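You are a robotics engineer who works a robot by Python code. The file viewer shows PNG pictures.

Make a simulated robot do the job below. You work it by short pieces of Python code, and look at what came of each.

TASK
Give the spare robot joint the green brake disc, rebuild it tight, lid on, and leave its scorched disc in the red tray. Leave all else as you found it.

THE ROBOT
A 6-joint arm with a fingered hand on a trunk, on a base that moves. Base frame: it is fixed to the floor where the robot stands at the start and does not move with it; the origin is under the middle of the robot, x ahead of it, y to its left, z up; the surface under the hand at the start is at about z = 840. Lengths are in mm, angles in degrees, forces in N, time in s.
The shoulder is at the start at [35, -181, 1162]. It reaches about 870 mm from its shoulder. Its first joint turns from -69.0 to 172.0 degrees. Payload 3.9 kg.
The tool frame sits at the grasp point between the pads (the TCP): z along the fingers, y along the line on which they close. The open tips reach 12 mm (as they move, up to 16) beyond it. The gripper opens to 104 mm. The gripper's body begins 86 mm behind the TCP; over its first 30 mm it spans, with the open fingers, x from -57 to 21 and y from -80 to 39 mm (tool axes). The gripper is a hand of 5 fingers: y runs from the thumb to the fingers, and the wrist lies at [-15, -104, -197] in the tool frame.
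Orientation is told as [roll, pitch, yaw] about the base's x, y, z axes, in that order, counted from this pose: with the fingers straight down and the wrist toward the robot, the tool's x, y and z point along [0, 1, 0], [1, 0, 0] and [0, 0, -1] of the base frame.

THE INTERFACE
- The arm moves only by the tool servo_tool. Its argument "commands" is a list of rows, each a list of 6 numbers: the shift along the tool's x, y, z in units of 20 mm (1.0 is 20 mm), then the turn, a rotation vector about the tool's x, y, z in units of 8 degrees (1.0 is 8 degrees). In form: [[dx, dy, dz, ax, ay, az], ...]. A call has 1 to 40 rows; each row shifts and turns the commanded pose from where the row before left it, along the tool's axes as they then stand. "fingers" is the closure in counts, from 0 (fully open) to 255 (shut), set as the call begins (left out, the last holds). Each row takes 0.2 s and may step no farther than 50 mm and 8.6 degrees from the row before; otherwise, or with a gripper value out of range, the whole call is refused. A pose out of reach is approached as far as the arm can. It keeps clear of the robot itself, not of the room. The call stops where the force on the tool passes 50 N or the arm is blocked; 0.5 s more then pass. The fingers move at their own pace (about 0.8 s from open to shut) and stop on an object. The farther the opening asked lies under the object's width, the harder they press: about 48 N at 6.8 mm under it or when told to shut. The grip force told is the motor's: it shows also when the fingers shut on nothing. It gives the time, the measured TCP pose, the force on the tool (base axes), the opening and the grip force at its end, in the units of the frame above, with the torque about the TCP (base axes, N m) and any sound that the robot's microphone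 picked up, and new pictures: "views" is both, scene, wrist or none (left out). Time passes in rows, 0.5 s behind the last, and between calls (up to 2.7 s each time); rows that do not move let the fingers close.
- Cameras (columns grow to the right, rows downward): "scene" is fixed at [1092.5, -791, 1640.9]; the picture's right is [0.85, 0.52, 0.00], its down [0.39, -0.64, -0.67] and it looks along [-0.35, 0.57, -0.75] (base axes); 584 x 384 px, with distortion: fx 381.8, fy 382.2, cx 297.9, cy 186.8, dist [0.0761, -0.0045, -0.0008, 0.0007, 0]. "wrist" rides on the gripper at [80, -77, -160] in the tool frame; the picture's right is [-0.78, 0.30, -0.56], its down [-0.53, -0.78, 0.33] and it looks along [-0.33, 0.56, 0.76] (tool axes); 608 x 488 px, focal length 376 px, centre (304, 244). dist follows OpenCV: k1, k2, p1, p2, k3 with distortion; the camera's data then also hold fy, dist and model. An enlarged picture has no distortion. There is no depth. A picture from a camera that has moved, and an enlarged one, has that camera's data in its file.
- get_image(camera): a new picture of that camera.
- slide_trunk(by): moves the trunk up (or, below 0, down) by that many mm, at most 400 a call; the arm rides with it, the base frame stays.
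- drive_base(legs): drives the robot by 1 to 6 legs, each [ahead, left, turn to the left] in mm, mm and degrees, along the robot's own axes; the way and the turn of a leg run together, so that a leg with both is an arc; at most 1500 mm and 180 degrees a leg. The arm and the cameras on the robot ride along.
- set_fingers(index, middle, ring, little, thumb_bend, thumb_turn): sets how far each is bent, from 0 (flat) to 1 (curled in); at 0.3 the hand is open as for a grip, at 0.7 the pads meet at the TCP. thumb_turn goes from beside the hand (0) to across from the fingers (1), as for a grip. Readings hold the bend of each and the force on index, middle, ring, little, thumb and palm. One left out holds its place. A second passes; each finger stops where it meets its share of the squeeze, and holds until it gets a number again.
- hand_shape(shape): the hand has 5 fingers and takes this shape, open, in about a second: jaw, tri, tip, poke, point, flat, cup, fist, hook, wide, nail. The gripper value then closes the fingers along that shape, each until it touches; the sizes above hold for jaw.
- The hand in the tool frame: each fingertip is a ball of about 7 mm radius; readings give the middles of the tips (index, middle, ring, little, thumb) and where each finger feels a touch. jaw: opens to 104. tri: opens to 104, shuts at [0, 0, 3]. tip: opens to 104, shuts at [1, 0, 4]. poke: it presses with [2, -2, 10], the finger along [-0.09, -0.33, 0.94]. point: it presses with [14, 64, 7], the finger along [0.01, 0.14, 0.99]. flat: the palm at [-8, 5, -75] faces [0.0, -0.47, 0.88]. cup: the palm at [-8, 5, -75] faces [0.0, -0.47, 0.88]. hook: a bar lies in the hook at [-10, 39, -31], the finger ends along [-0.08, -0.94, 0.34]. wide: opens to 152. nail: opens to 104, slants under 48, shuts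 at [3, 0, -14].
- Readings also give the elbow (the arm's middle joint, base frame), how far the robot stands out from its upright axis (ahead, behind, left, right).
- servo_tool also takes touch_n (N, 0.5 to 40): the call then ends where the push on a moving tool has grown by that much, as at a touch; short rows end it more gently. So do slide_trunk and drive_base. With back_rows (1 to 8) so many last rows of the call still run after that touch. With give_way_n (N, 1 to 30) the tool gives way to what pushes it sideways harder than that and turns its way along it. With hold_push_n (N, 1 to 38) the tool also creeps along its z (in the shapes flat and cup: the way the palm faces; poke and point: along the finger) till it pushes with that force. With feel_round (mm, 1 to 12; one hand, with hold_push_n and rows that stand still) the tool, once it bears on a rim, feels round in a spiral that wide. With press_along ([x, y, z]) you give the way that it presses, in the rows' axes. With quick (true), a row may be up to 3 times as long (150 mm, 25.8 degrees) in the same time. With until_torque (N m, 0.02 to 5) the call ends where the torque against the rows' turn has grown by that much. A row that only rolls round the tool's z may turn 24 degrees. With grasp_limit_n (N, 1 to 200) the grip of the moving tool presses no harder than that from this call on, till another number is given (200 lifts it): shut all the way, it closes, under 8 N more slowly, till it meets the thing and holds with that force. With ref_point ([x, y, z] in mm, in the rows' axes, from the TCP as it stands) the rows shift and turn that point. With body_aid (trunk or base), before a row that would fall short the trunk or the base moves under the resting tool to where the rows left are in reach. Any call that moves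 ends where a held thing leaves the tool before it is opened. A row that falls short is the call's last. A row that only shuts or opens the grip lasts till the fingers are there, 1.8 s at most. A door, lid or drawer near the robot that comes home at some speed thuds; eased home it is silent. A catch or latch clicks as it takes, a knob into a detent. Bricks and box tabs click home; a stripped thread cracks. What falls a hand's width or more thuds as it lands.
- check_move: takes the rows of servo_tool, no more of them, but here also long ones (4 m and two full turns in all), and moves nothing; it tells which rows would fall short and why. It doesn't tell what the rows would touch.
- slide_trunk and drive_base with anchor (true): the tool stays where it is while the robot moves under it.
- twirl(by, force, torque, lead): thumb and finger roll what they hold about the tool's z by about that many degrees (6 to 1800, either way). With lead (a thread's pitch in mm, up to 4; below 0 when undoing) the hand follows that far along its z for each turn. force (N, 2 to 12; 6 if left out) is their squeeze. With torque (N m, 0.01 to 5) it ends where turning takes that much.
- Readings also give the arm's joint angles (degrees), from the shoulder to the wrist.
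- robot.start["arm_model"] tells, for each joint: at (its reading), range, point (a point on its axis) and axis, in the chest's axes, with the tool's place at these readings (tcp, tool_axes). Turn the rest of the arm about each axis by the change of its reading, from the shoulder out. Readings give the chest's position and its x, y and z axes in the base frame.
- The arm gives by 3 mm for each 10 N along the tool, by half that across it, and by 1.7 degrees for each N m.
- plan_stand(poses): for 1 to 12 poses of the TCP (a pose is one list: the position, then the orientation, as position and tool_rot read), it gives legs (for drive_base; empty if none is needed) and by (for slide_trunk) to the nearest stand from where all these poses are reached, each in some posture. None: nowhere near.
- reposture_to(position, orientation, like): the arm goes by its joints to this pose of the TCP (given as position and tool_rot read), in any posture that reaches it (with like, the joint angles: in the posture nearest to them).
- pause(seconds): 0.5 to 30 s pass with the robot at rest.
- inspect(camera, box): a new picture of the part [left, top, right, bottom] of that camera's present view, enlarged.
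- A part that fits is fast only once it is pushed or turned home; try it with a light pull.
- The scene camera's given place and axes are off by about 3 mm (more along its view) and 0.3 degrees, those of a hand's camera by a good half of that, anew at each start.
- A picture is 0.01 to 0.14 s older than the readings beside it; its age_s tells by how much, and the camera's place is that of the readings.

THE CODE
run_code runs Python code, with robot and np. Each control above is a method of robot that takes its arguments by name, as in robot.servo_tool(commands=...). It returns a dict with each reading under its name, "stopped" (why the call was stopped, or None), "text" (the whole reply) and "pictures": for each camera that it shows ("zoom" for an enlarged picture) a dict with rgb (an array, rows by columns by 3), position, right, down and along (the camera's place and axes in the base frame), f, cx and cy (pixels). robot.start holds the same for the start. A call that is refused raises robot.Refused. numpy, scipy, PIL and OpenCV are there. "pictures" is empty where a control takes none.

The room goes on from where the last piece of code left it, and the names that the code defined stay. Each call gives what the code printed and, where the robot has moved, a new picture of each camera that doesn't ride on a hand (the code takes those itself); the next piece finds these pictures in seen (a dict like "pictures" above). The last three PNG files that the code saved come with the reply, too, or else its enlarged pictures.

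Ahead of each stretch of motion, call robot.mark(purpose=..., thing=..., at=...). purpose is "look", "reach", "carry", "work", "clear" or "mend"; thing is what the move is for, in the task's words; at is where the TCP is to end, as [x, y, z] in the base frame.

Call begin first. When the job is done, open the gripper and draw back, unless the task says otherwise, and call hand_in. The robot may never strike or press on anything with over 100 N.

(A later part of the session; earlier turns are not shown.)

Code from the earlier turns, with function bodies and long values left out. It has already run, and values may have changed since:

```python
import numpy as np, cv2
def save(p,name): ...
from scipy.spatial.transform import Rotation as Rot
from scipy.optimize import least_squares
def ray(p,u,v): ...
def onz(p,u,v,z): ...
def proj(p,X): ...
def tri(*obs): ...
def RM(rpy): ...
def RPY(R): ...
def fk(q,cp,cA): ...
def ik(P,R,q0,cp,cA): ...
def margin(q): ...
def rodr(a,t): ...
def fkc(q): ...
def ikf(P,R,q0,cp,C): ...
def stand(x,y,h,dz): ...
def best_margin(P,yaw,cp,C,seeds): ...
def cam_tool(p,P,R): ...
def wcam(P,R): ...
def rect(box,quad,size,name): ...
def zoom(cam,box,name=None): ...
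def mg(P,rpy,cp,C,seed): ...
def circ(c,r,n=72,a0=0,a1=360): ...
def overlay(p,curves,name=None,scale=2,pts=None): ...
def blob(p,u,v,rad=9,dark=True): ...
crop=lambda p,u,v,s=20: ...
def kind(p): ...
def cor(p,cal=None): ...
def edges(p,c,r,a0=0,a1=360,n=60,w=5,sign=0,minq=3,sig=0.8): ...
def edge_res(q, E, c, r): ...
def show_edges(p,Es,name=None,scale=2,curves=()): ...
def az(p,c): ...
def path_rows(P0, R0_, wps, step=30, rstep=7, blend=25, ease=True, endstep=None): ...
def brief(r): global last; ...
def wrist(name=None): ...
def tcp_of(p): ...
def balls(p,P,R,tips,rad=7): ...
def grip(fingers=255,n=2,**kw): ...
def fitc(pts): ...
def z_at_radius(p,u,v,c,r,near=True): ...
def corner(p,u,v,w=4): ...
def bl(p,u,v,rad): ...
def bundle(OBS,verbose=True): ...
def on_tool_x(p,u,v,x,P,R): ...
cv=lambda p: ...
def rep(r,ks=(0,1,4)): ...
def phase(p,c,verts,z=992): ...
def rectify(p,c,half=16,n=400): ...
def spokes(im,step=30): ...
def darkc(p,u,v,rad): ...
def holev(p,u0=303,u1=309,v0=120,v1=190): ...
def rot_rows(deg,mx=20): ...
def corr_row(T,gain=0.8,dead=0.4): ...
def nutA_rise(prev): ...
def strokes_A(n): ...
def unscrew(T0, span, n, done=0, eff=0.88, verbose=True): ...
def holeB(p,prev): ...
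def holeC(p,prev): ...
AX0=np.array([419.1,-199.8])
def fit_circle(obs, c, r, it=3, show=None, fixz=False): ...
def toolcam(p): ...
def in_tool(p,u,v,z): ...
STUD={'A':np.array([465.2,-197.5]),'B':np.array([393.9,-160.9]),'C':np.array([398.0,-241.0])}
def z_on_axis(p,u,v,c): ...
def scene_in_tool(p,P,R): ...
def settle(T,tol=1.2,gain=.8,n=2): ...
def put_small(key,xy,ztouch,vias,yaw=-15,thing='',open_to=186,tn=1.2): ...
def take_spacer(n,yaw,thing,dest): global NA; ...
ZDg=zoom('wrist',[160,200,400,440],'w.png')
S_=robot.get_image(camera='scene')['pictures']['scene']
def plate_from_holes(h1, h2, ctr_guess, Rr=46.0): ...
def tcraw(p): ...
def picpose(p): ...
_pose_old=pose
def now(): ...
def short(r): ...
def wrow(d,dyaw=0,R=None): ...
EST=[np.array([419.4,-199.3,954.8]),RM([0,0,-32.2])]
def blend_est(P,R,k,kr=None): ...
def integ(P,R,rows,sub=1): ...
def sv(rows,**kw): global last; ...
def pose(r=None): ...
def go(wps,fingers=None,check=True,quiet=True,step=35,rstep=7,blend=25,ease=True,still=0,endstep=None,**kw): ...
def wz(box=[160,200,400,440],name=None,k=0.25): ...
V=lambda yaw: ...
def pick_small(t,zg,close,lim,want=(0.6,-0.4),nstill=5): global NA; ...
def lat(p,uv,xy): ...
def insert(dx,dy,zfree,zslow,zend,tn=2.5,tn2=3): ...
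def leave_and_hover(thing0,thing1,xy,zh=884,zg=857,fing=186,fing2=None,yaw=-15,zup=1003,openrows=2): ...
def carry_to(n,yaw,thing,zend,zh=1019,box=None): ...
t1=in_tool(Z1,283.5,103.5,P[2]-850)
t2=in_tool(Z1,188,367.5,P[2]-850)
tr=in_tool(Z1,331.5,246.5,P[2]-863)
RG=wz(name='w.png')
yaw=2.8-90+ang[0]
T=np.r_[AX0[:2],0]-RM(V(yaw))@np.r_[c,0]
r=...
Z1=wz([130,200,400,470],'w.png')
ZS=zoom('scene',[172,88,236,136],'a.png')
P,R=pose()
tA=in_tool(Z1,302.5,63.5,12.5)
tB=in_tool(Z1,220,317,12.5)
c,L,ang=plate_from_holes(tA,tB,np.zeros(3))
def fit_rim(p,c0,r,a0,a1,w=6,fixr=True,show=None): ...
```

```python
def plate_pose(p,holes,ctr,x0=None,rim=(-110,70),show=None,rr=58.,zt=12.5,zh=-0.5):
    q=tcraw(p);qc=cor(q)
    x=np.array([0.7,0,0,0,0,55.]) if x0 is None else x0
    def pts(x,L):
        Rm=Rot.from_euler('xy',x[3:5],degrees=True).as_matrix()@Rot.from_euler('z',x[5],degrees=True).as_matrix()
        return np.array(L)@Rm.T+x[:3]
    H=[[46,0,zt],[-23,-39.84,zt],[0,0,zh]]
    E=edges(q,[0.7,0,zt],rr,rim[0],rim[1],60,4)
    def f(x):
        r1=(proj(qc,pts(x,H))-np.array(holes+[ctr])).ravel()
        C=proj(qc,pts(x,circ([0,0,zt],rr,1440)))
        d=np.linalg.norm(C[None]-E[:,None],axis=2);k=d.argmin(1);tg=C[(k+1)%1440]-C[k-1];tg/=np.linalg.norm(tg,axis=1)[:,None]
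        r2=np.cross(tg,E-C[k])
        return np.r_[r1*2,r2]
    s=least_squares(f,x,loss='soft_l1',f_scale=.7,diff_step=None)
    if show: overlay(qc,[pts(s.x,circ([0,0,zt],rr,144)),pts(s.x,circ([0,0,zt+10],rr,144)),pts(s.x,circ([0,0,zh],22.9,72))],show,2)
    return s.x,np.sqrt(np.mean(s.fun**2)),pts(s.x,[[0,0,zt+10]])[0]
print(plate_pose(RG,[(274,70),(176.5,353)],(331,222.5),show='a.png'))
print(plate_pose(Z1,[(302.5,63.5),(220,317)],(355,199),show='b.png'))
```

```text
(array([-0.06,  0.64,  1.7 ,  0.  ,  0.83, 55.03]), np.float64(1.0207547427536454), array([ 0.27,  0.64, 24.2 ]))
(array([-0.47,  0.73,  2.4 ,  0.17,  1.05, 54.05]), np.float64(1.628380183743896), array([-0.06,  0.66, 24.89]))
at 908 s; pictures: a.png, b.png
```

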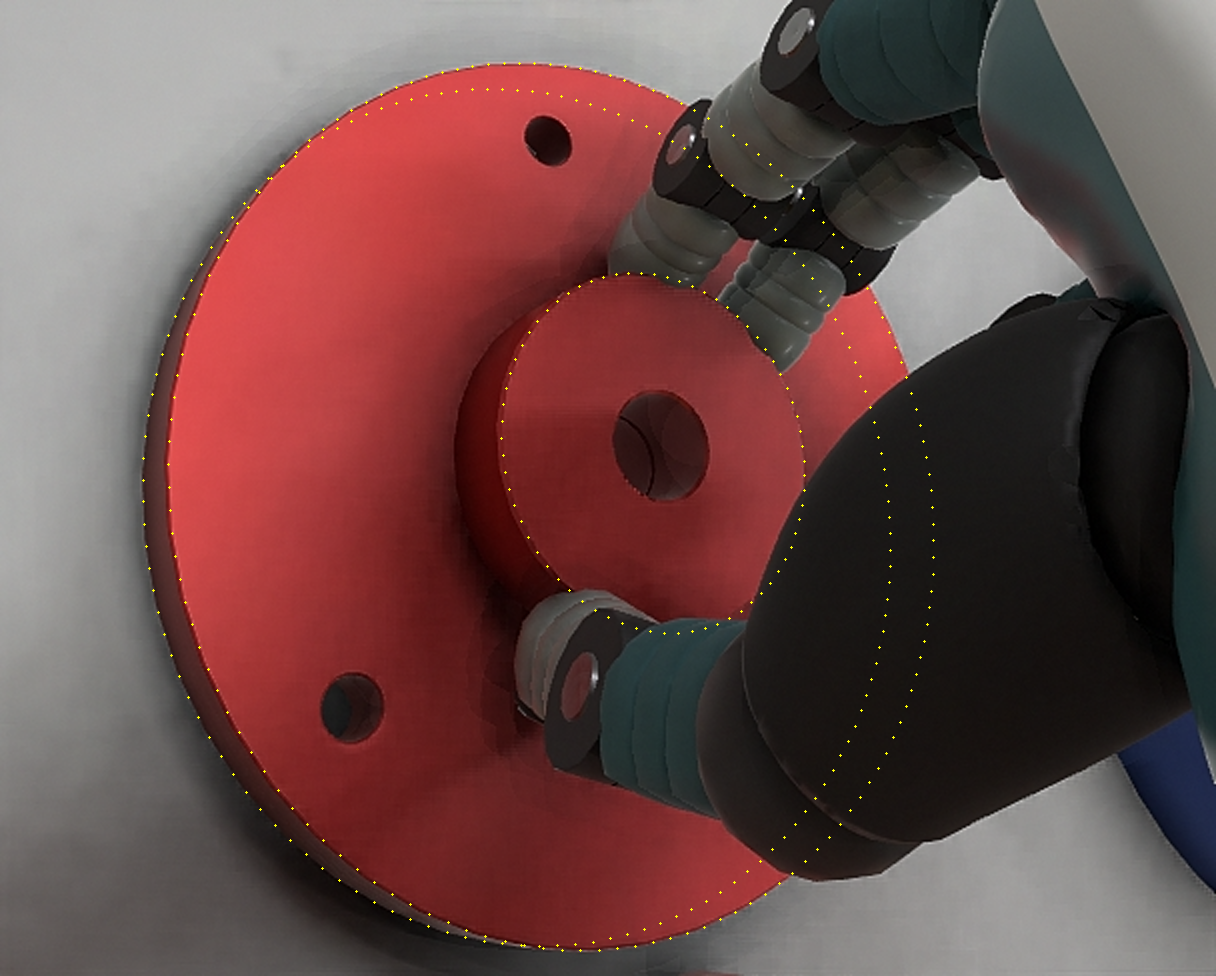

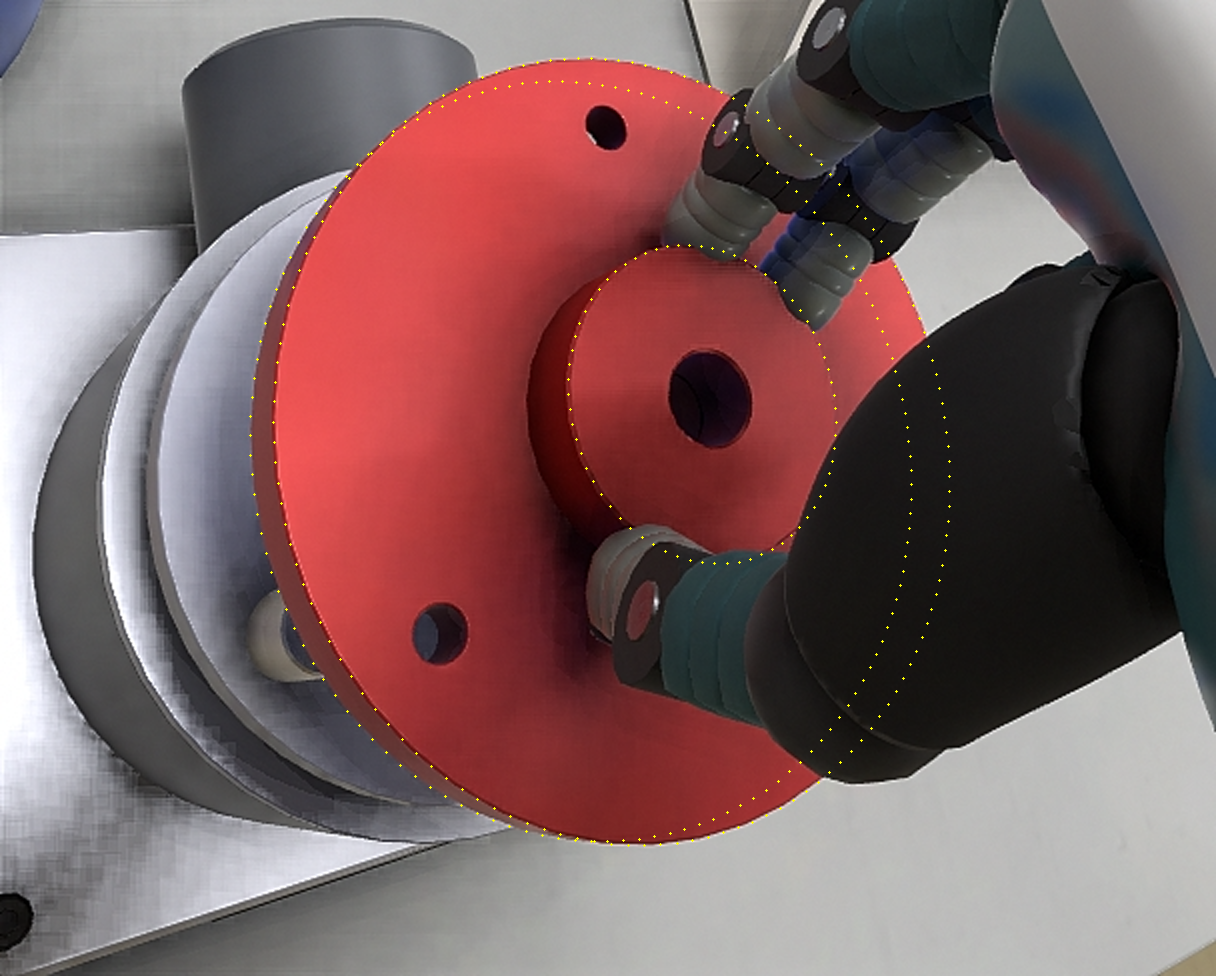

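```python
R=pose()[1]
r=sv([wrow([1.5,0.5,-1.5],-1.0,R),[0,0,1/20,0,0,0],[0]*6]);print(short(r))
Z1=wz([130,200,400,470]);print(picpose(Z1)[0],EST[0]); ZS=zoom('scene',[172,88,236,136],'a.png')
P,R=pose();zt=(r['position'][2]+picpose(Z1)[0][2]+P[2])/3
x=fit_rim(Z1,[0,0,zt-923],63.6,-95,55,7,True,'w.png');print(zt,x,'wrist err',(R@np.r_[x[0][:2]+[0.6,-0.3]-[-0.1,0.5],0])[:2])
```

```text
P [ 417.6 -201.3 1011.9] yaw -33.4 w 34.6 F [-0.6 -0.7 -4.7] M [0.01 0.01 0.01] ff 10.0 9.1 18.5 
[ 417.21 -200.46 1010.26] [ 418.34 -200.72 1011.04]
1011.0637902135114 (array([ 0.3 ,  2.09, 63.61]), np.float64(0.1826914423510484), 40) wrist err [1.63 0.12]
at 909 s; pictures: scene, a.png, w.png
```

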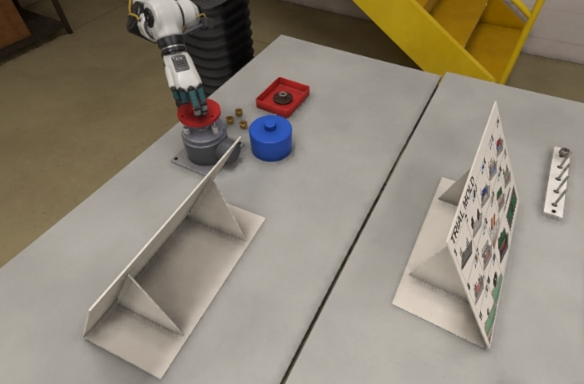

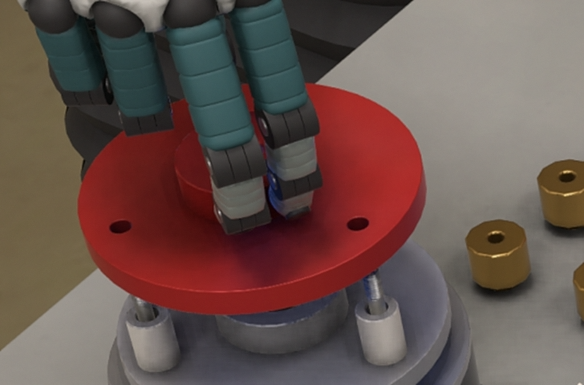

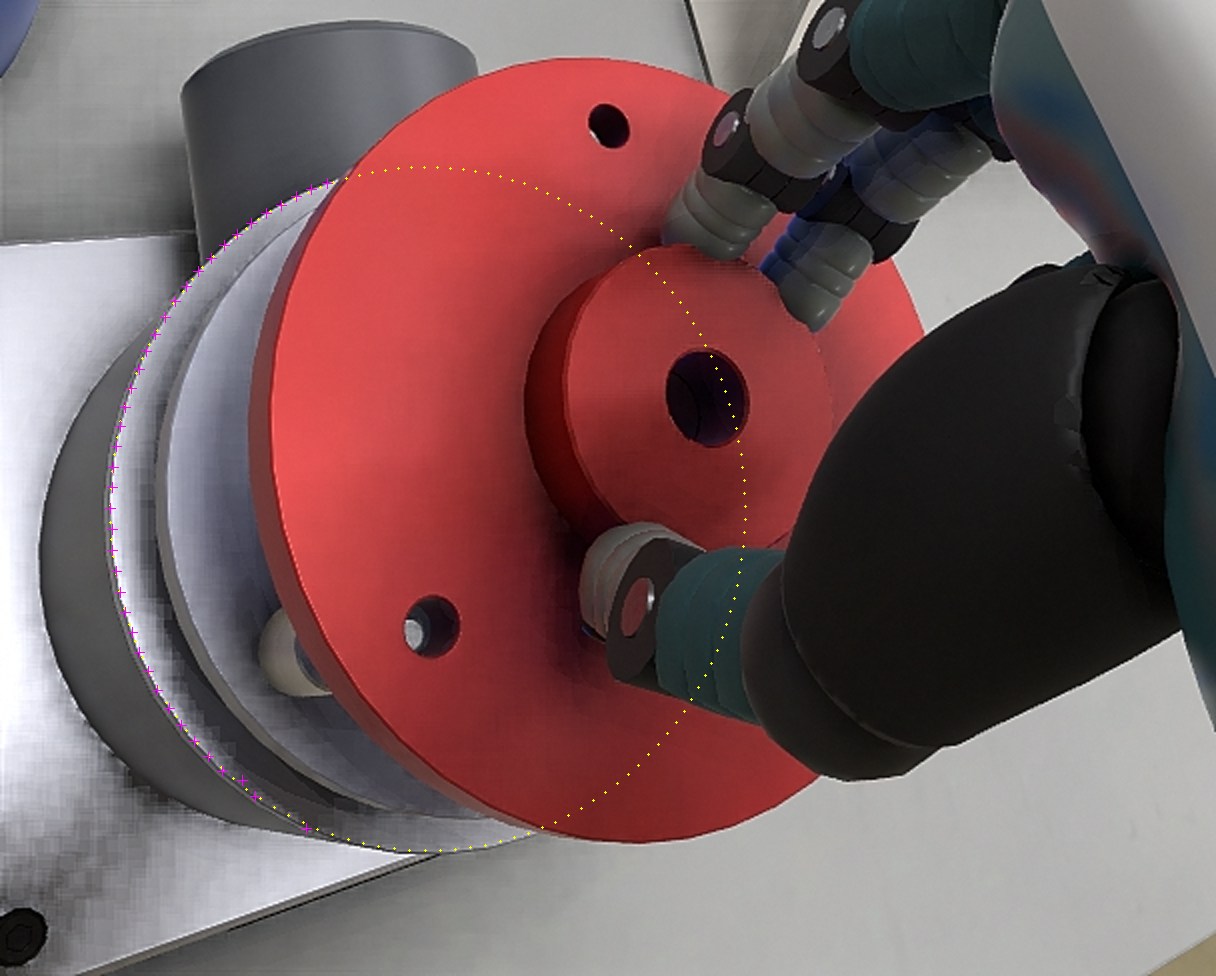

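```python
zp=13.7
hA=in_tool(Z1,304.5,62.5,zp);hB=in_tool(Z1,216,313,zp);c,L,ang=plate_from_holes(hA,hB,np.zeros(3));print(hA,hB,c,L,ang,'az',-33.4+90-ang[0])
sB=in_tool(Z1,206.5,316.5,zt-984.6);print('B err world',(R@(sB-hB))[:2])
for z_ in (996.5,997.3,998):
    a=onz(cor(ZS),358,224,z_);b=onz(cor(ZS),120.5,227.5,z_)
    print(z_,'scene err',np.array([465.28,-198.1])-a[:2],np.array([398.96,-241.73])-b[:2])
```

```text
[26.56 38.27 13.7 ] [ 20.24 -41.16  13.7 ] [0.47 0.38] 79.68033574763216 [55.4, -64.6] az 1.2000000000000028
B err world [-0.47 -2.31]
996.5 scene err [0.72 0.07] [ 1.11 -0.62]
997.3 scene err [-0.06  0.8 ] [0.25 0.06]
998 scene err [-0.74  1.45] [-0.51  0.66]
at 909 s; pictures: none, as the robot has not moved
```

```python
R=pose()[1]
r=sv([wrow([0.6,-0.4,-0.8],1.0,R)]+[[0,0,1.2/20,0,0,0]]*8,touch_n=3.5);print(short(r))
if not r['stopped']:
    r=sv([[0,0,3/20,0,0,0]]*4+[[0,0,1.5/20,0,0,0]]*5,touch_n=7);print(short(r))
Z1=wz(name='w.png');print(picpose(Z1)[0],EST[0]); ZS=zoom('scene',[172,98,236,146],'a.png')
```

```text
P [ 419.  -201.  1001.1] yaw -32.2 w 34.5 F [ 0.2 -0.7 -4.4] M [ 0.01  0.   -0.01] ff 10.2 9.2 18.6 
P [ 420.4 -201.7  984. ] yaw -32.2 w 34.5 F [ 0.5  0.8 -1.4] M [-0.01  0.    0.02] ff 10.5 9.6 19.2 stopped in row 9: the force on the tool changed by as much a
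[ 421.08 -200.21  983.95] [ 419.61 -200.91  984.02]
at 914 s; pictures: scene, w.png, a.png
```

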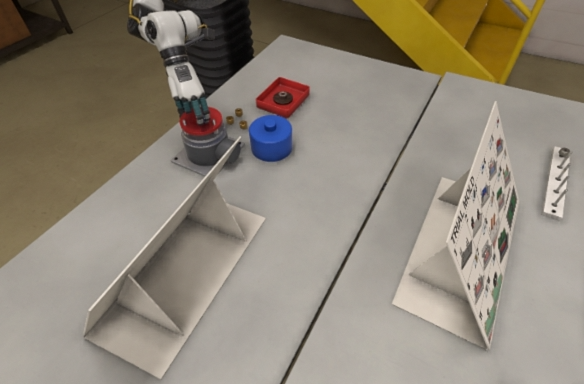

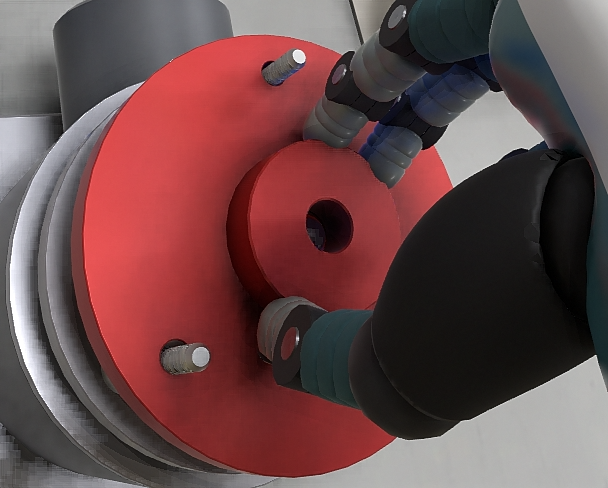

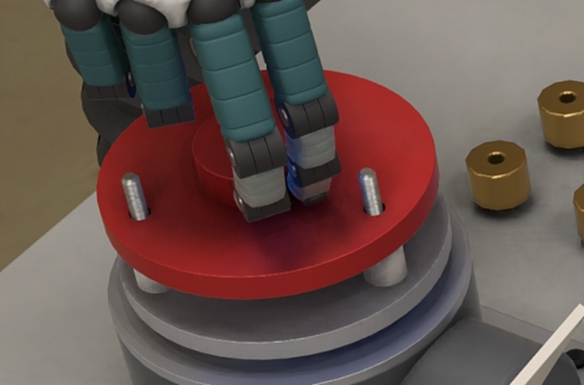

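```python
P,R=pose()
robot.mark(purpose='clear',thing='red plate',at=[float(P[0]),float(P[1]),1010])
sv([[0]*6]*2,fingers=124)
go([([P[0],P[1],1012],None)],step=12,ease=False,check=False)
robot.mark(purpose='reach',thing='first brass nut',at=[437.2,-50,856])
r=robot.hand_shape(shape='tip');last=r
r=go([([421,-175,1020],V(-30)),([432,-80,1000],V(-19)),([437.2,-50,930],V(-15)),([437.2,-50,884],None)],fingers=166,blend=30,still=1)
Z1=wz([200,240,380,400],'w.png');print(picpose(Z1)[0],EST[0]); ZS=zoom('scene',[172,98,236,146],'a.png')
ZRED=ZS
```

```text
P [ 419.4 -200.4 1009.4] yaw -32.2 w 53.9 F [-0.6  0.  -1.8] M [0.03 0.   0.02] ff 0.0 0.0 0.0  | est [ 419.58 -200.83 1011.61]
P [437.  -47.1 880.6] yaw -15.0 w 36.2 F [ 0.2  1.  -0.6] M [ 0.03  0.03 -0.01] ff 0.0 0.0 0.0  | est [437.11 -48.69 882.47]
[436.83 -46.55 880.72] [437.04 -48.16 882.03]
at 920 s; pictures: scene, w.png, a.png
```

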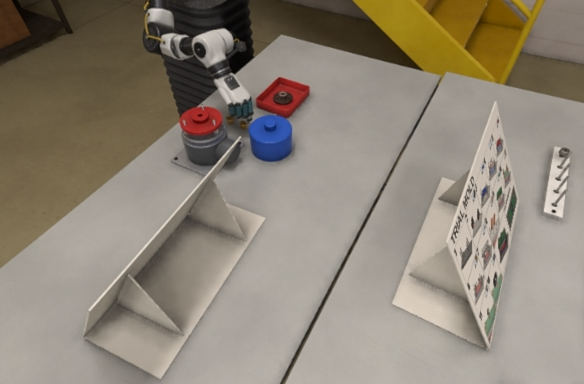

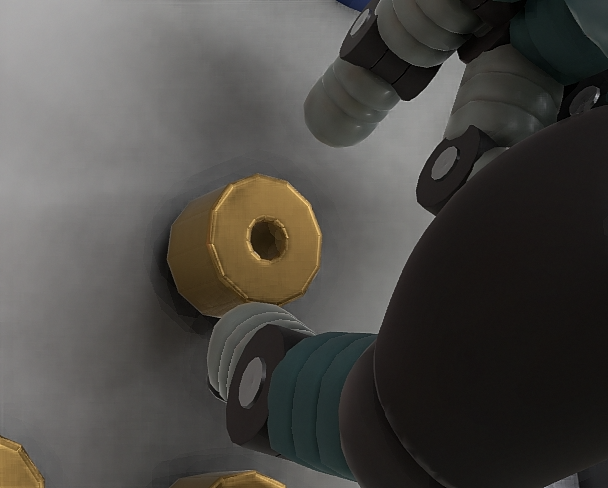

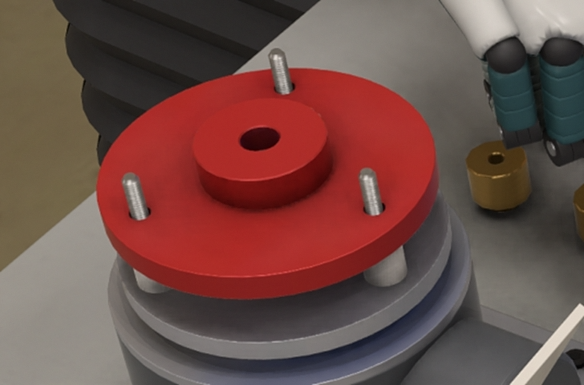

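```python
EST[0][1:]=[-47.3,881.2]
P,R=pose()
t=in_tool(Z1,267,239,P[2]-860.3);print(t,P+R@t)
r=pick_small(t,856.0,210,9,want=(0.4,-0.3),nstill=4)
NG=wz([200,240,380,400],'w.png');print(picpose(NG)[0],EST[0])
```

```text
[-2.43  0.83 20.9 ] [437.22 -49.88 860.3 ]
P [436.7 -51.9 858.5] yaw -15.0 w 36.2 F [-0.1  0.3  0.2] M [-0.01  0.02  0.01] ff 0.0 0.1 0.0  | est [437.3  -50.56 856.38]
P [437.1 -51.9 858.5] yaw -15.0 w 19.1 F [-0.4 -0.1  0.3] M [-0.01  0.    0.01] ff 3.7 0.0 4.0  [0.0, 16.4, 3.4] [-0.3, -17.7, 3.0] [[0.6, 11.6, 3.8], None, None, None, [1.5, -13.0, 3.1]]
[436.76 -50.46 858.78] [437.14 -50.69 857.22]
at 924 s; pictures: scene, w.png
```

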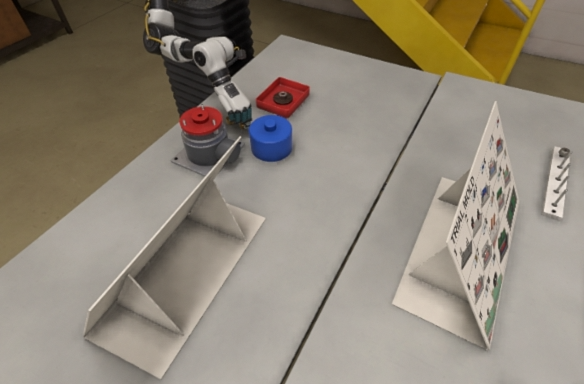

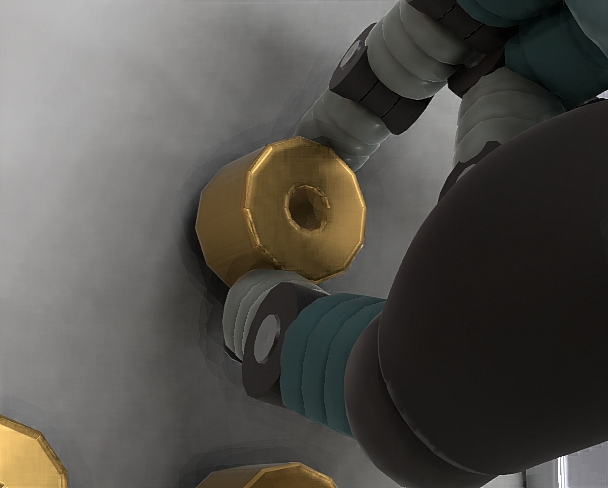

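```python
nt=in_tool(NG,308,208,-1.7);print(nt)
def carry_nut(n,yaw,thing,nt,zh=1024):
    S=STUD[n];T=np.r_[S,0]-RM(V(yaw))@np.r_[nt[:2],0]
    robot.mark(purpose='carry',thing=thing,at=[float(T[0]),float(T[1]),994])
    P,R=pose()
    r=go([([P[0],P[1],915],None),([max((P[0]+S[0])/2,408),min(P[1]-20,-85),1018],V(-15+(yaw+15)*.5)),([T[0]+1,T[1]+3,zh+10],V(yaw)),([T[0],T[1],zh],None)],blend=30,still=1)
    p=wz([170,210,390,410],'w.png');print(picpose(p)[0],EST[0])
    uv=proj(cor(S_),np.array([[S[0],S[1],998.]]))[0]
    return p,zoom('scene',[uv[0]-18,uv[1]-13.5,uv[0]+18,uv[1]+13.5],'a.png')
Z1,ZS=carry_nut('A',-34,'first brass nut',nt)
```

```text
[ 2.65 -0.69 -1.7 ]
P [ 467.1 -203.7 1026.4] yaw -34.1 w 18.2 F [ 0.4 -0.1 -1.2] M [-0.01  0.01 -0.02] ff 7.1 0.0 7.0  | est [ 465.55 -201.71 1025.08]
[ 466.37 -202.78 1026.76] [ 465.76 -201.98 1025.5 ]
at 927 s; pictures: scene, w.png, a.png
```

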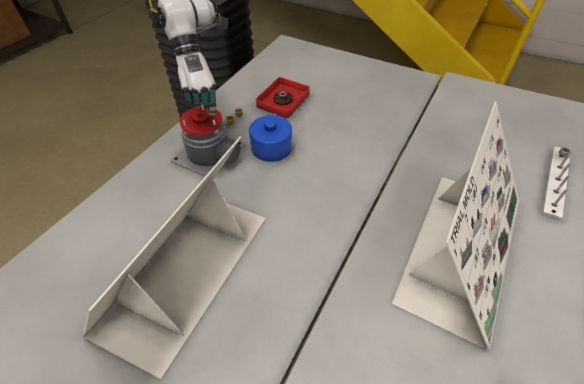

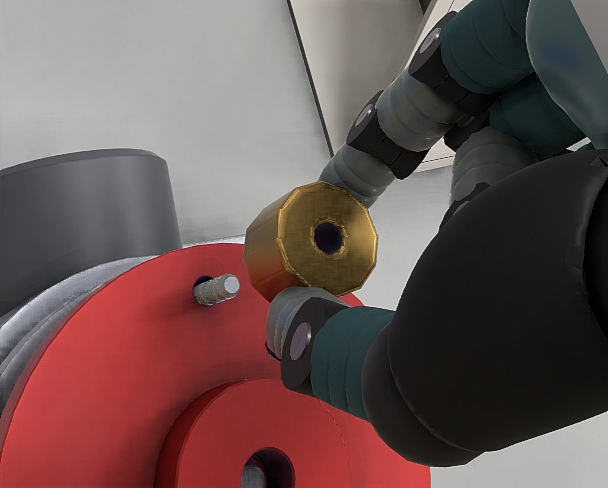

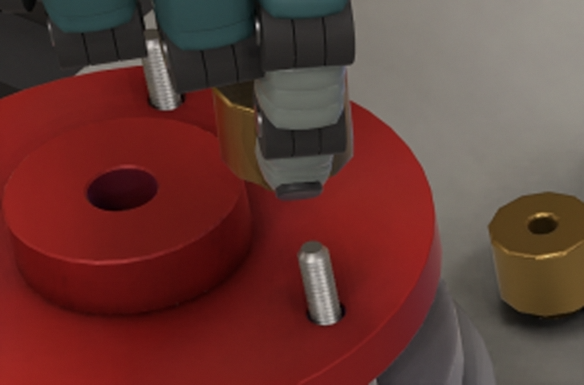

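```python
P,R=pose();zt=1026.4
nt=in_tool(Z1,328,237,-1.7);st=in_tool(Z1,231.5,285,zt-984.6);print(nt,st,'by pose',R.T@(np.r_[STUD['A'],P[2]]-P))
ax=R.T@np.r_[AX0[:2]-STUD['A'],0]+st
overlay(toolcam(Z1),[circ(nt,11.8,48),circ(nt+[0,0,16],11.8,48),circ(nt,3.3,16),circ(st,2,12),circ([ax[0],ax[1],zt-970],58,180),circ([ax[0],ax[1],zt-983],22.9,90),circ([ax[0],ax[1],zt-983],6.5,30)],'w.png',2);
l0,n_=lat(ZS,(313,247),STUD['A']);print(l0,n_,lat(ZS,(222,160),STUD['A'])[0],lat(ZS,(353,150),STUD['A'])[0],lat(ZS,(212,95),STUD['A'])[0])
e=R@(st-nt);print('world err',e[:2],e[:2]@n_)
```

```text
[ 3.62 -0.6  -1.7 ] [ 3.02 -3.35 41.8 ] by pose [ 3.4  -2.97 -0.  ]
0.07256779621310354 [0.69 0.73] -13.166344250906452 10.895014306214566 -12.462788000868017
world err [-2.64  1.02] -1.0717582190741914
at 927 s; pictures: w.png
```

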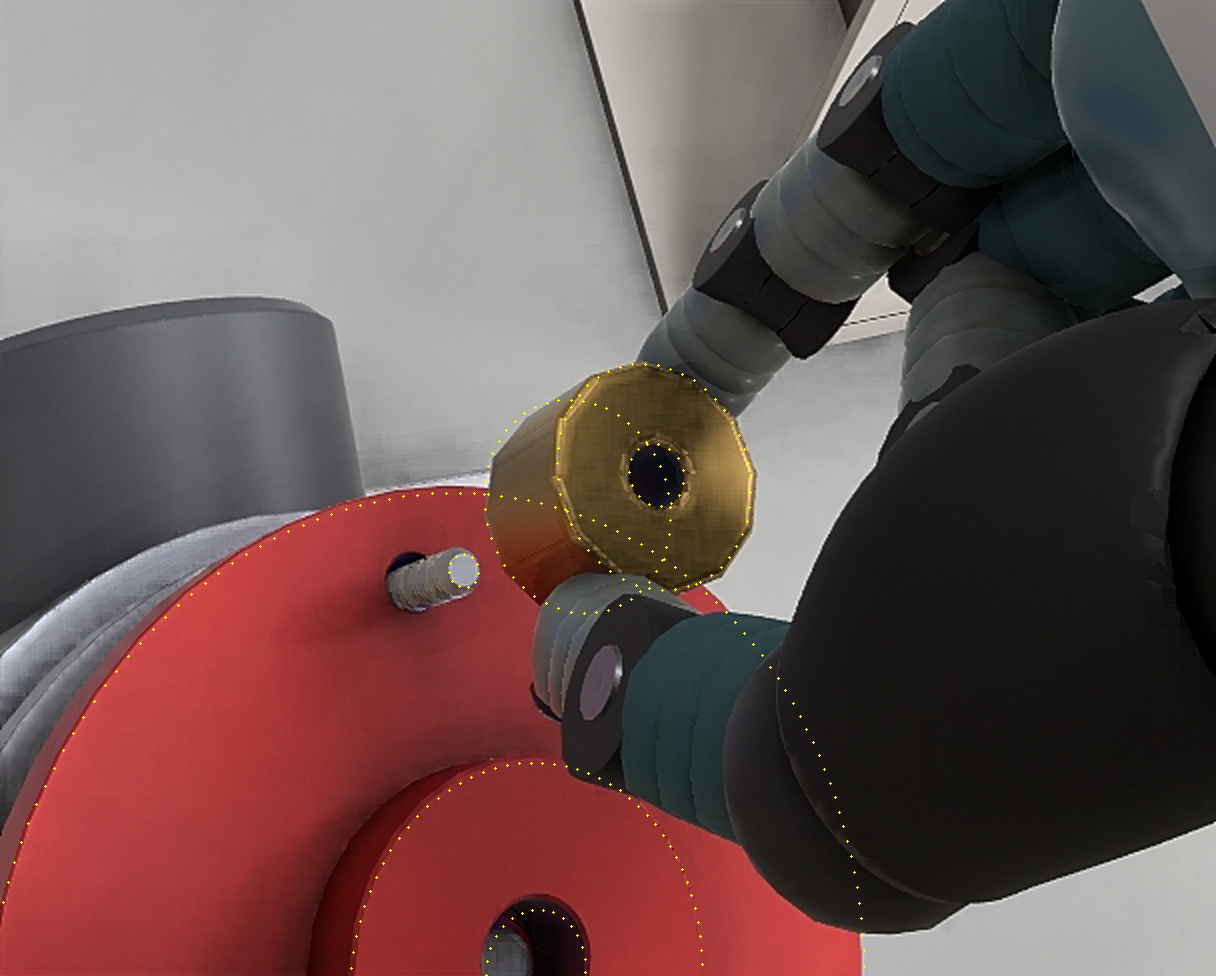

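```python
EST[0]=np.array([464.6,-202.4,1025.6])
def sv(rows,**kw):
    global last
    last=robot.servo_tool(commands=[[float(a) for a in w] for w in rows],**kw)
    Pm,Rm=_pose_old(last);tr=integ(EST[0],EST[1],rows,10)
    if last['stopped'] or any(k in kw for k in('hold_push_n','give_way_n')):
        d=[np.linalg.norm(P-Pm)+40*np.linalg.norm(Rot.from_matrix(R.T@Rm).as_rotvec()) for P,R in tr]
        EST[0],EST[1]=tr[int(np.argmin(d))]
        if 'hold_push_n' in kw: EST[0]=np.r_[EST[0][:2],Pm[2]]
    else: EST[0],EST[1]=tr[-1]
    e=np.linalg.norm(Pm-EST[0])
    if e>7: print('EST off by',Pm-EST[0])
    blend_est(Pm,Rm,1 if e>7 else 0.1,0.15 if np.degrees(np.linalg.norm(Rot.from_matrix(EST[1].T@Rm).as_rotvec()))<1.5 else 0.5)
    return last
def wz(box=[160,200,400,440],name=None,k=0):
    return zoom('wrist',box,name)
r=go([([464.2,-200.3,1018],None),([464.2,-200.3,1008.5],None)],step=4,ease=False,blend=3,check=False,still=1)
Z1=wz([170,210,390,410]);print(picpose(Z1)[0])
uvA=proj(cor(S_),np.array([[*STUD['A'],998.]]))[0];BOXA=[uvA[0]-18,uvA[1]-13.5,uvA[0]+18,uvA[1]+13.5];ZS=zoom('scene',BOXA,'a.png')
P,R=pose();Pm=(np.array(r['position'])+picpose(Z1)[0])/2;zt=(2*Pm[2]+P[2])/3
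st=R.T@(np.r_[STUD['A'],984.6]-Pm);ax=R.T@np.r_[AX0[:2]-STUD['A'],0]+st;print(st)
overlay(toolcam(Z1),[circ(nt,11.8,48),circ(nt+[0,0,16],11.8,48),circ([st[0],st[1],zt-970],3,16),circ([ax[0],ax[1],zt-970],58,180),circ([ax[0],ax[1],zt-983],22.9,90),circ([ax[0],ax[1],zt-983],6.5,30)],'w.png',2);
```

```text
P [ 466.  -199.8 1007.9] yaw -34.1 w 18.9 F [-0.3 -0.1  0.2] M [0.02 0.02 0.  ] ff 7.8 0.1 7.8  | est [ 464.38 -200.25 1008.44]
[ 465.35 -200.58 1007.48]
[ 1.99 -1.89 23.09]
at 928 s; pictures: scene, a.png, w.png
```

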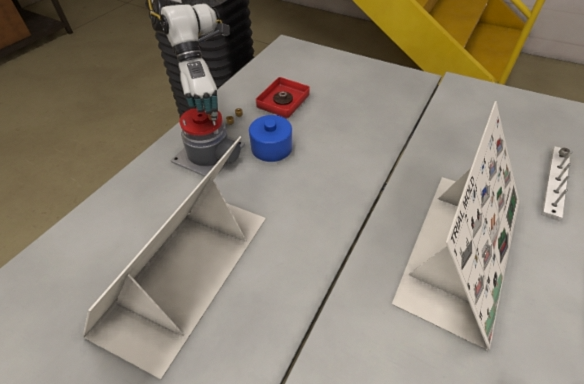

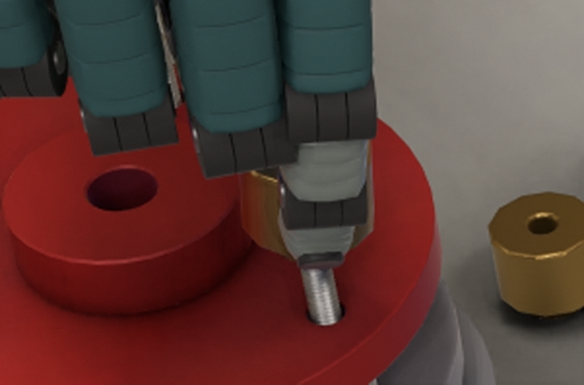

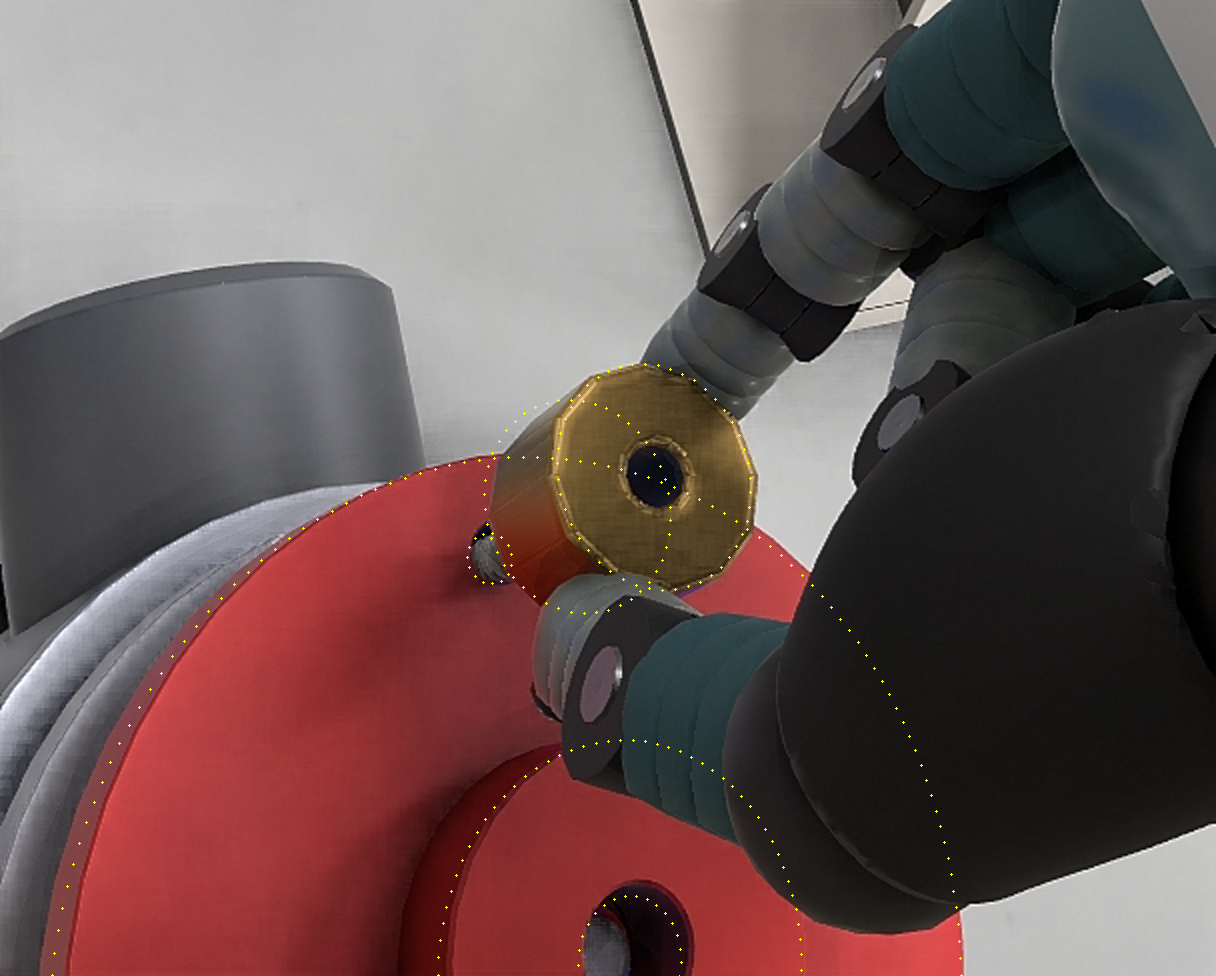

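```python
R=pose()[1]
r=sv([wrow([-0.7,1.1,-1],0,R)]+[[0,0,1.3/20,0,0,0]]*13,touch_n=2.5);print(short(r),EST[0])
Z1=wz([170,210,390,410],'w.png');print(picpose(Z1)[0]);ZS=zoom('scene',BOXA,'a.png')
```

```text
P [ 463.4 -198.4 1004.7] yaw -34.1 w 20.4 F [-0.5  0.5 -0.3] M [ 0.01  0.01 -0.01] ff 3.4 0.0 3.1 stopped in row 5: the force on the tool changed by as much a [ 463.65 -199.08 1004.71]
[ 464.43 -197.76 1005.28]
at 930 s; pictures: scene, w.png, a.png
```

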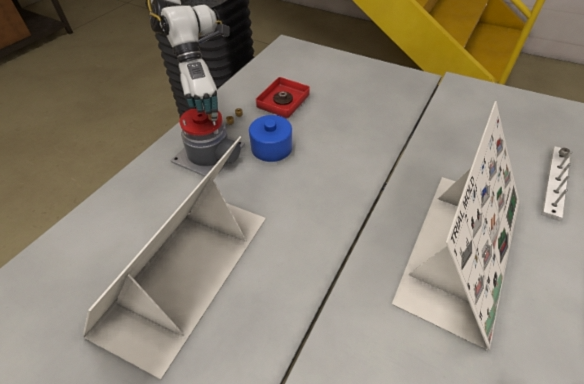

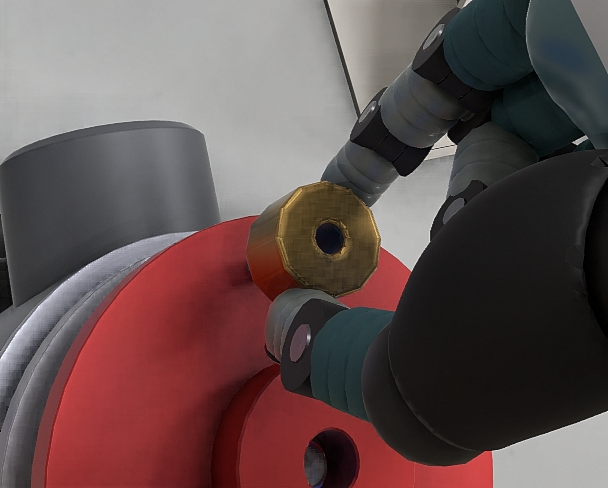

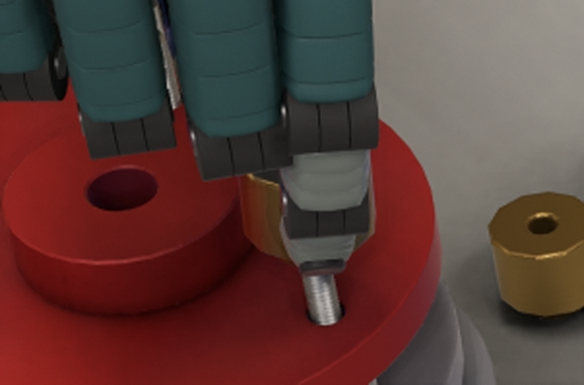

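```python
P,R=pose()
hubW=onz(cor(ZRED),260,139,983);print('hub by scene',hubW,'stud A by scene',onz(cor(ZRED),366,174,984.4))
d_hub=(hubW-onz(cor(ZRED),366,174,984.4))[:2]
for zt in (1004,1005,1006):
    h=in_tool(Z1,331,460,zt-983)
    x=fit_rim(Z1,[h[0],h[1],zt-970],58,10,95,6,False);y=fit_rim(Z1,[h[0],h[1],zt-983],22.9,-10,60,6,True)
    st=h-R.T@np.r_[d_hub,0]
    print(zt,'hub',h,x,y,'stud',st)
print('nut top',in_tool(Z1,329.5,237,-1.7),in_tool(Z1,329.5,237,-0.5))
# collar height from nut B on the table, and the held nut's body edge in the scene
cB=onz(cor(ZS),543,222,860.3);print(cB)
ov=overlay(cor(ZS),[circ(cB,11.8,48),circ(cB-[0,0,16],11.8,48),circ([*STUD['A'],988.9],11.8,48)],'a.png',2)
```

```text
hub by scene [ 420.56 -200.9   983.  ] stud A by scene [ 465.28 -198.1   984.4 ]
1004 hub [-25.87 -34.56  21.  ] (array([-25.78, -33.97,  56.7 ]), np.float64(0.17950565841562338), 44) (array([-26.9 , -34.57,  22.9 ]), np.float64(0.17723328027881813), 36) stud [ 1.49  0.92 20.93]
1005 hub [-26.45 -34.31  22.  ] (array([-26.37, -33.74,  57.03]), np.float64(0.2034099932856968), 45) (array([-27.36, -34.25,  22.9 ]), np.float64(0.1898365259086445), 36) stud [ 0.91  1.16 21.93]
1006 hub [-27.02 -34.07  23.  ] (array([-26.8 , -33.44,  57.21]), np.float64(0.1847220206743689), 44) (array([-27.81, -34.17,  22.9 ]), np.float64(0.1541795672368375), 33) stud [ 0.34  1.41 22.93]
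nut top [ 3.29 -0.43 -1.7 ] [ 2.72  0.17 -0.5 ]
[384.69 -49.9  860.3 ]
at 930 s; pictures: a.png
```

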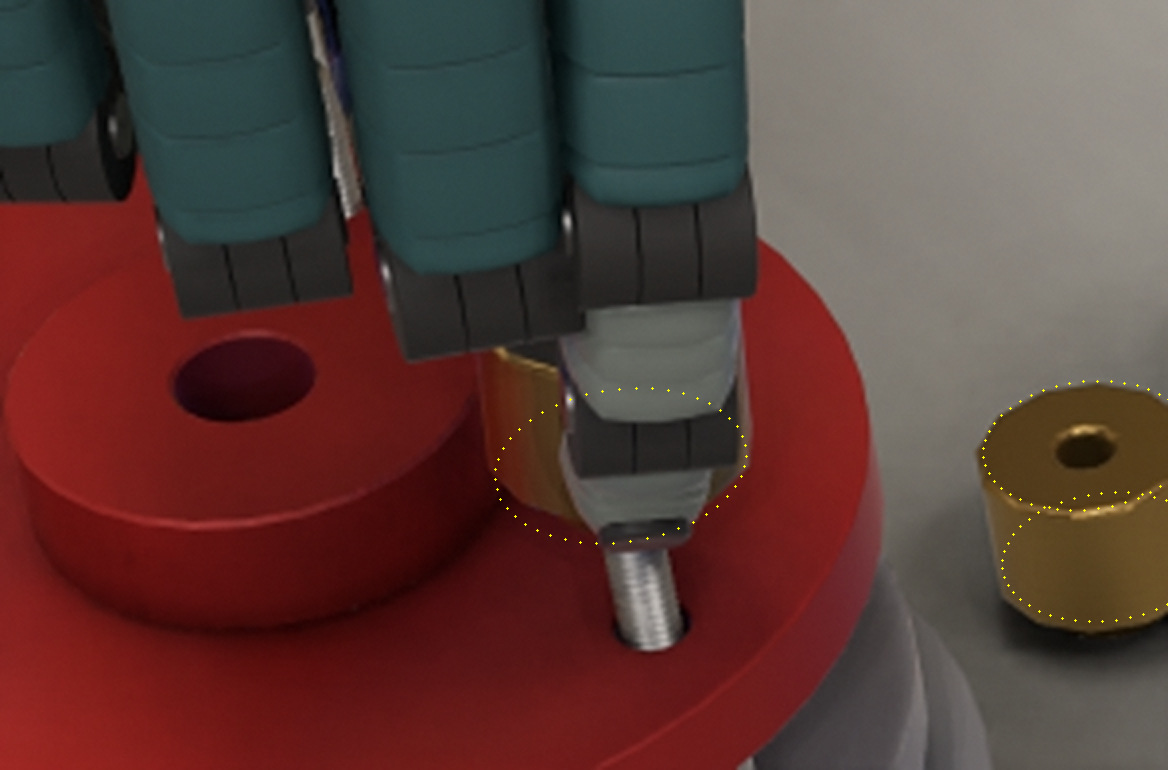

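```python
r=sv([[0,0.8/20,0,0,0,0]]*2+[[0,0,1.2/20,0,0,0]]*12,touch_n=2.5);print(short(r),EST[0])
Z1=wz([170,210,390,410],'w.png');print(picpose(Z1)[0]);ZS=zoom('scene',BOXA,'a.png')
```

```text
P [ 465.4 -199.8  994.3] yaw -34.1 w 18.8 F [-1.  -0.9 -0.5] M [0.   0.01 0.01] ff 7.9 0.0 8.2 stopped in row 13: the force on the tool changed by as much  [ 465.   -199.96  994.27]
[ 465.56 -199.4   994.26]
at 933 s; pictures: scene, w.png, a.png
```

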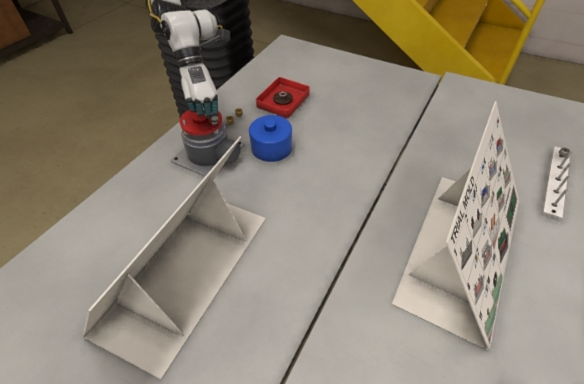

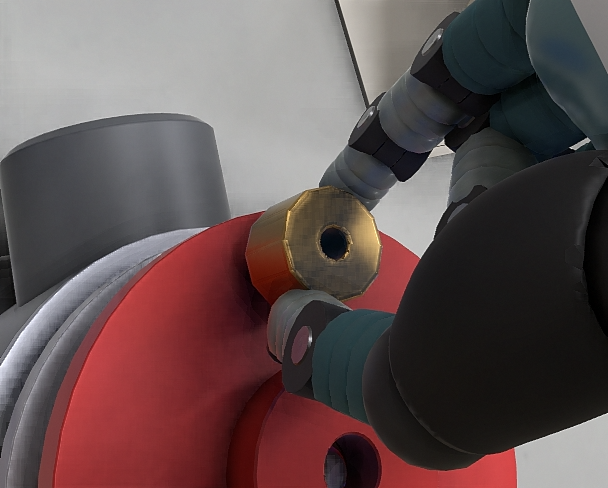

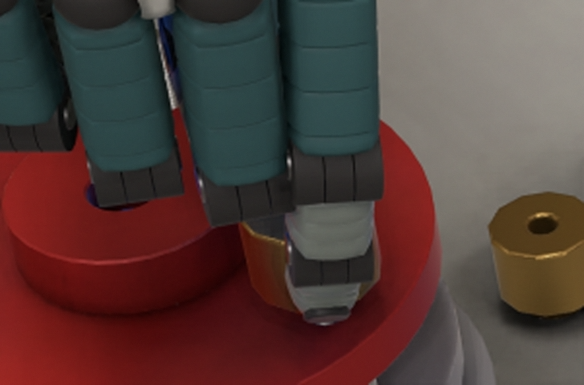

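```python
nt=in_tool(Z1,335,243,-1.9);print(nt)
for d in (66,72,80):
    print(d,robot.check_move(commands=rot_rows(-d,8))['text'].split('\n')[0])
print(last['joint angles'],last['text'].split('\n')[12:14])
```

```text
[ 1.73 -1.05 -1.9 ]
66 would fall short: row 9 (row 9: joint 3 at its end (1 is at the shoulder); short by 0.0 mm and 3.0 degrees; another posture of the arm reaches the last pose; with body_aid the robot looks for a place from which the rows are in reach)
72 would fall short: row 9 (row 9: joint 3 at its end (1 is at the shoulder); short by 2.0 mm and 8.0 degrees; the last pose is in reach with the trunk moved by -50.0 mm; with body_aid the robot looks for a place from which the rows are in reach)
80 would fall short: row 9, 10 (row 9: joint 3 at its end (1 is at the shoulder); short by 2.0 mm and 8.0 degrees; the last pose is in reach with the trunk moved by -150.0 mm; with body_aid the robot looks for a place from which the rows are in reach)
[52.9, 40.7, 0.0, 58.4, 19.0, -77.5, 11.6] ['joint angles: [52.9, 40.7, 0.0, 58.4, 19.0, -77.5, 11.6]', 'elbow: [131.6, 26.5, 1090.2]']
at 933 s; pictures: scene
```

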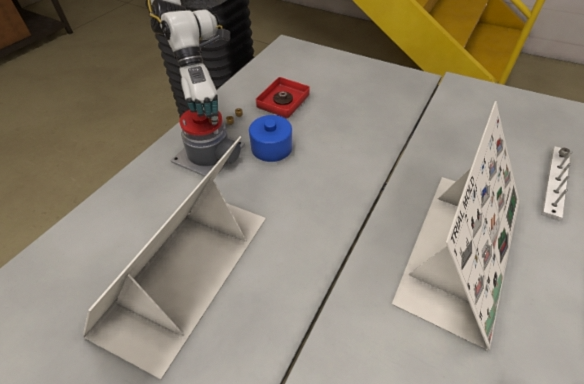

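```python
robot.mark(purpose='work',thing='first brass nut',at=[465.2,-197.6,990])
r=robot.servo_tool(commands=[[0]*6]+rot_rows(-56,10),hold_push_n=2,ref_point=[1.7,-0.8,0]);last=r;print(short(r));brief(r)
EST[0]=np.array(r['position']);EST[1]=pose(r)[1]
h,p=nutA_rise(3.6);print('rise',h);save(p,'a.png')
Z1=wz([200,240,380,400],'w.png');print(picpose(Z1)[0])
```

```text
P [ 464.4 -198.6  993.4] yaw -89.9 w 18.8 F [-0.8  1.   2. ] M [0.03 0.   0.04] ff 3.1 0.1 3.8 
None t 935.0 P [464.4, -198.6, 993.4] [0.1, 0.1, -89.9] F [-0.8, 1.0, 2.0] M [0.03, 0.0, 0.04] w 18.8 g 3.6 ff [3.1, 0.1, 0.0, 0.0, 3.8, 0.1]
    ['touch: [[-1.0, 10.5, 4.4], -, -, -, [-0.3, -11.5, 3.3]]', "joints allow a turn about the tool's z of: [0.0, -90.0]", 'stops so far: 1']
rise 3.5653104925053545
[ 463.19 -198.41  993.35]
at 935 s; pictures: scene, a.png, w.png
```

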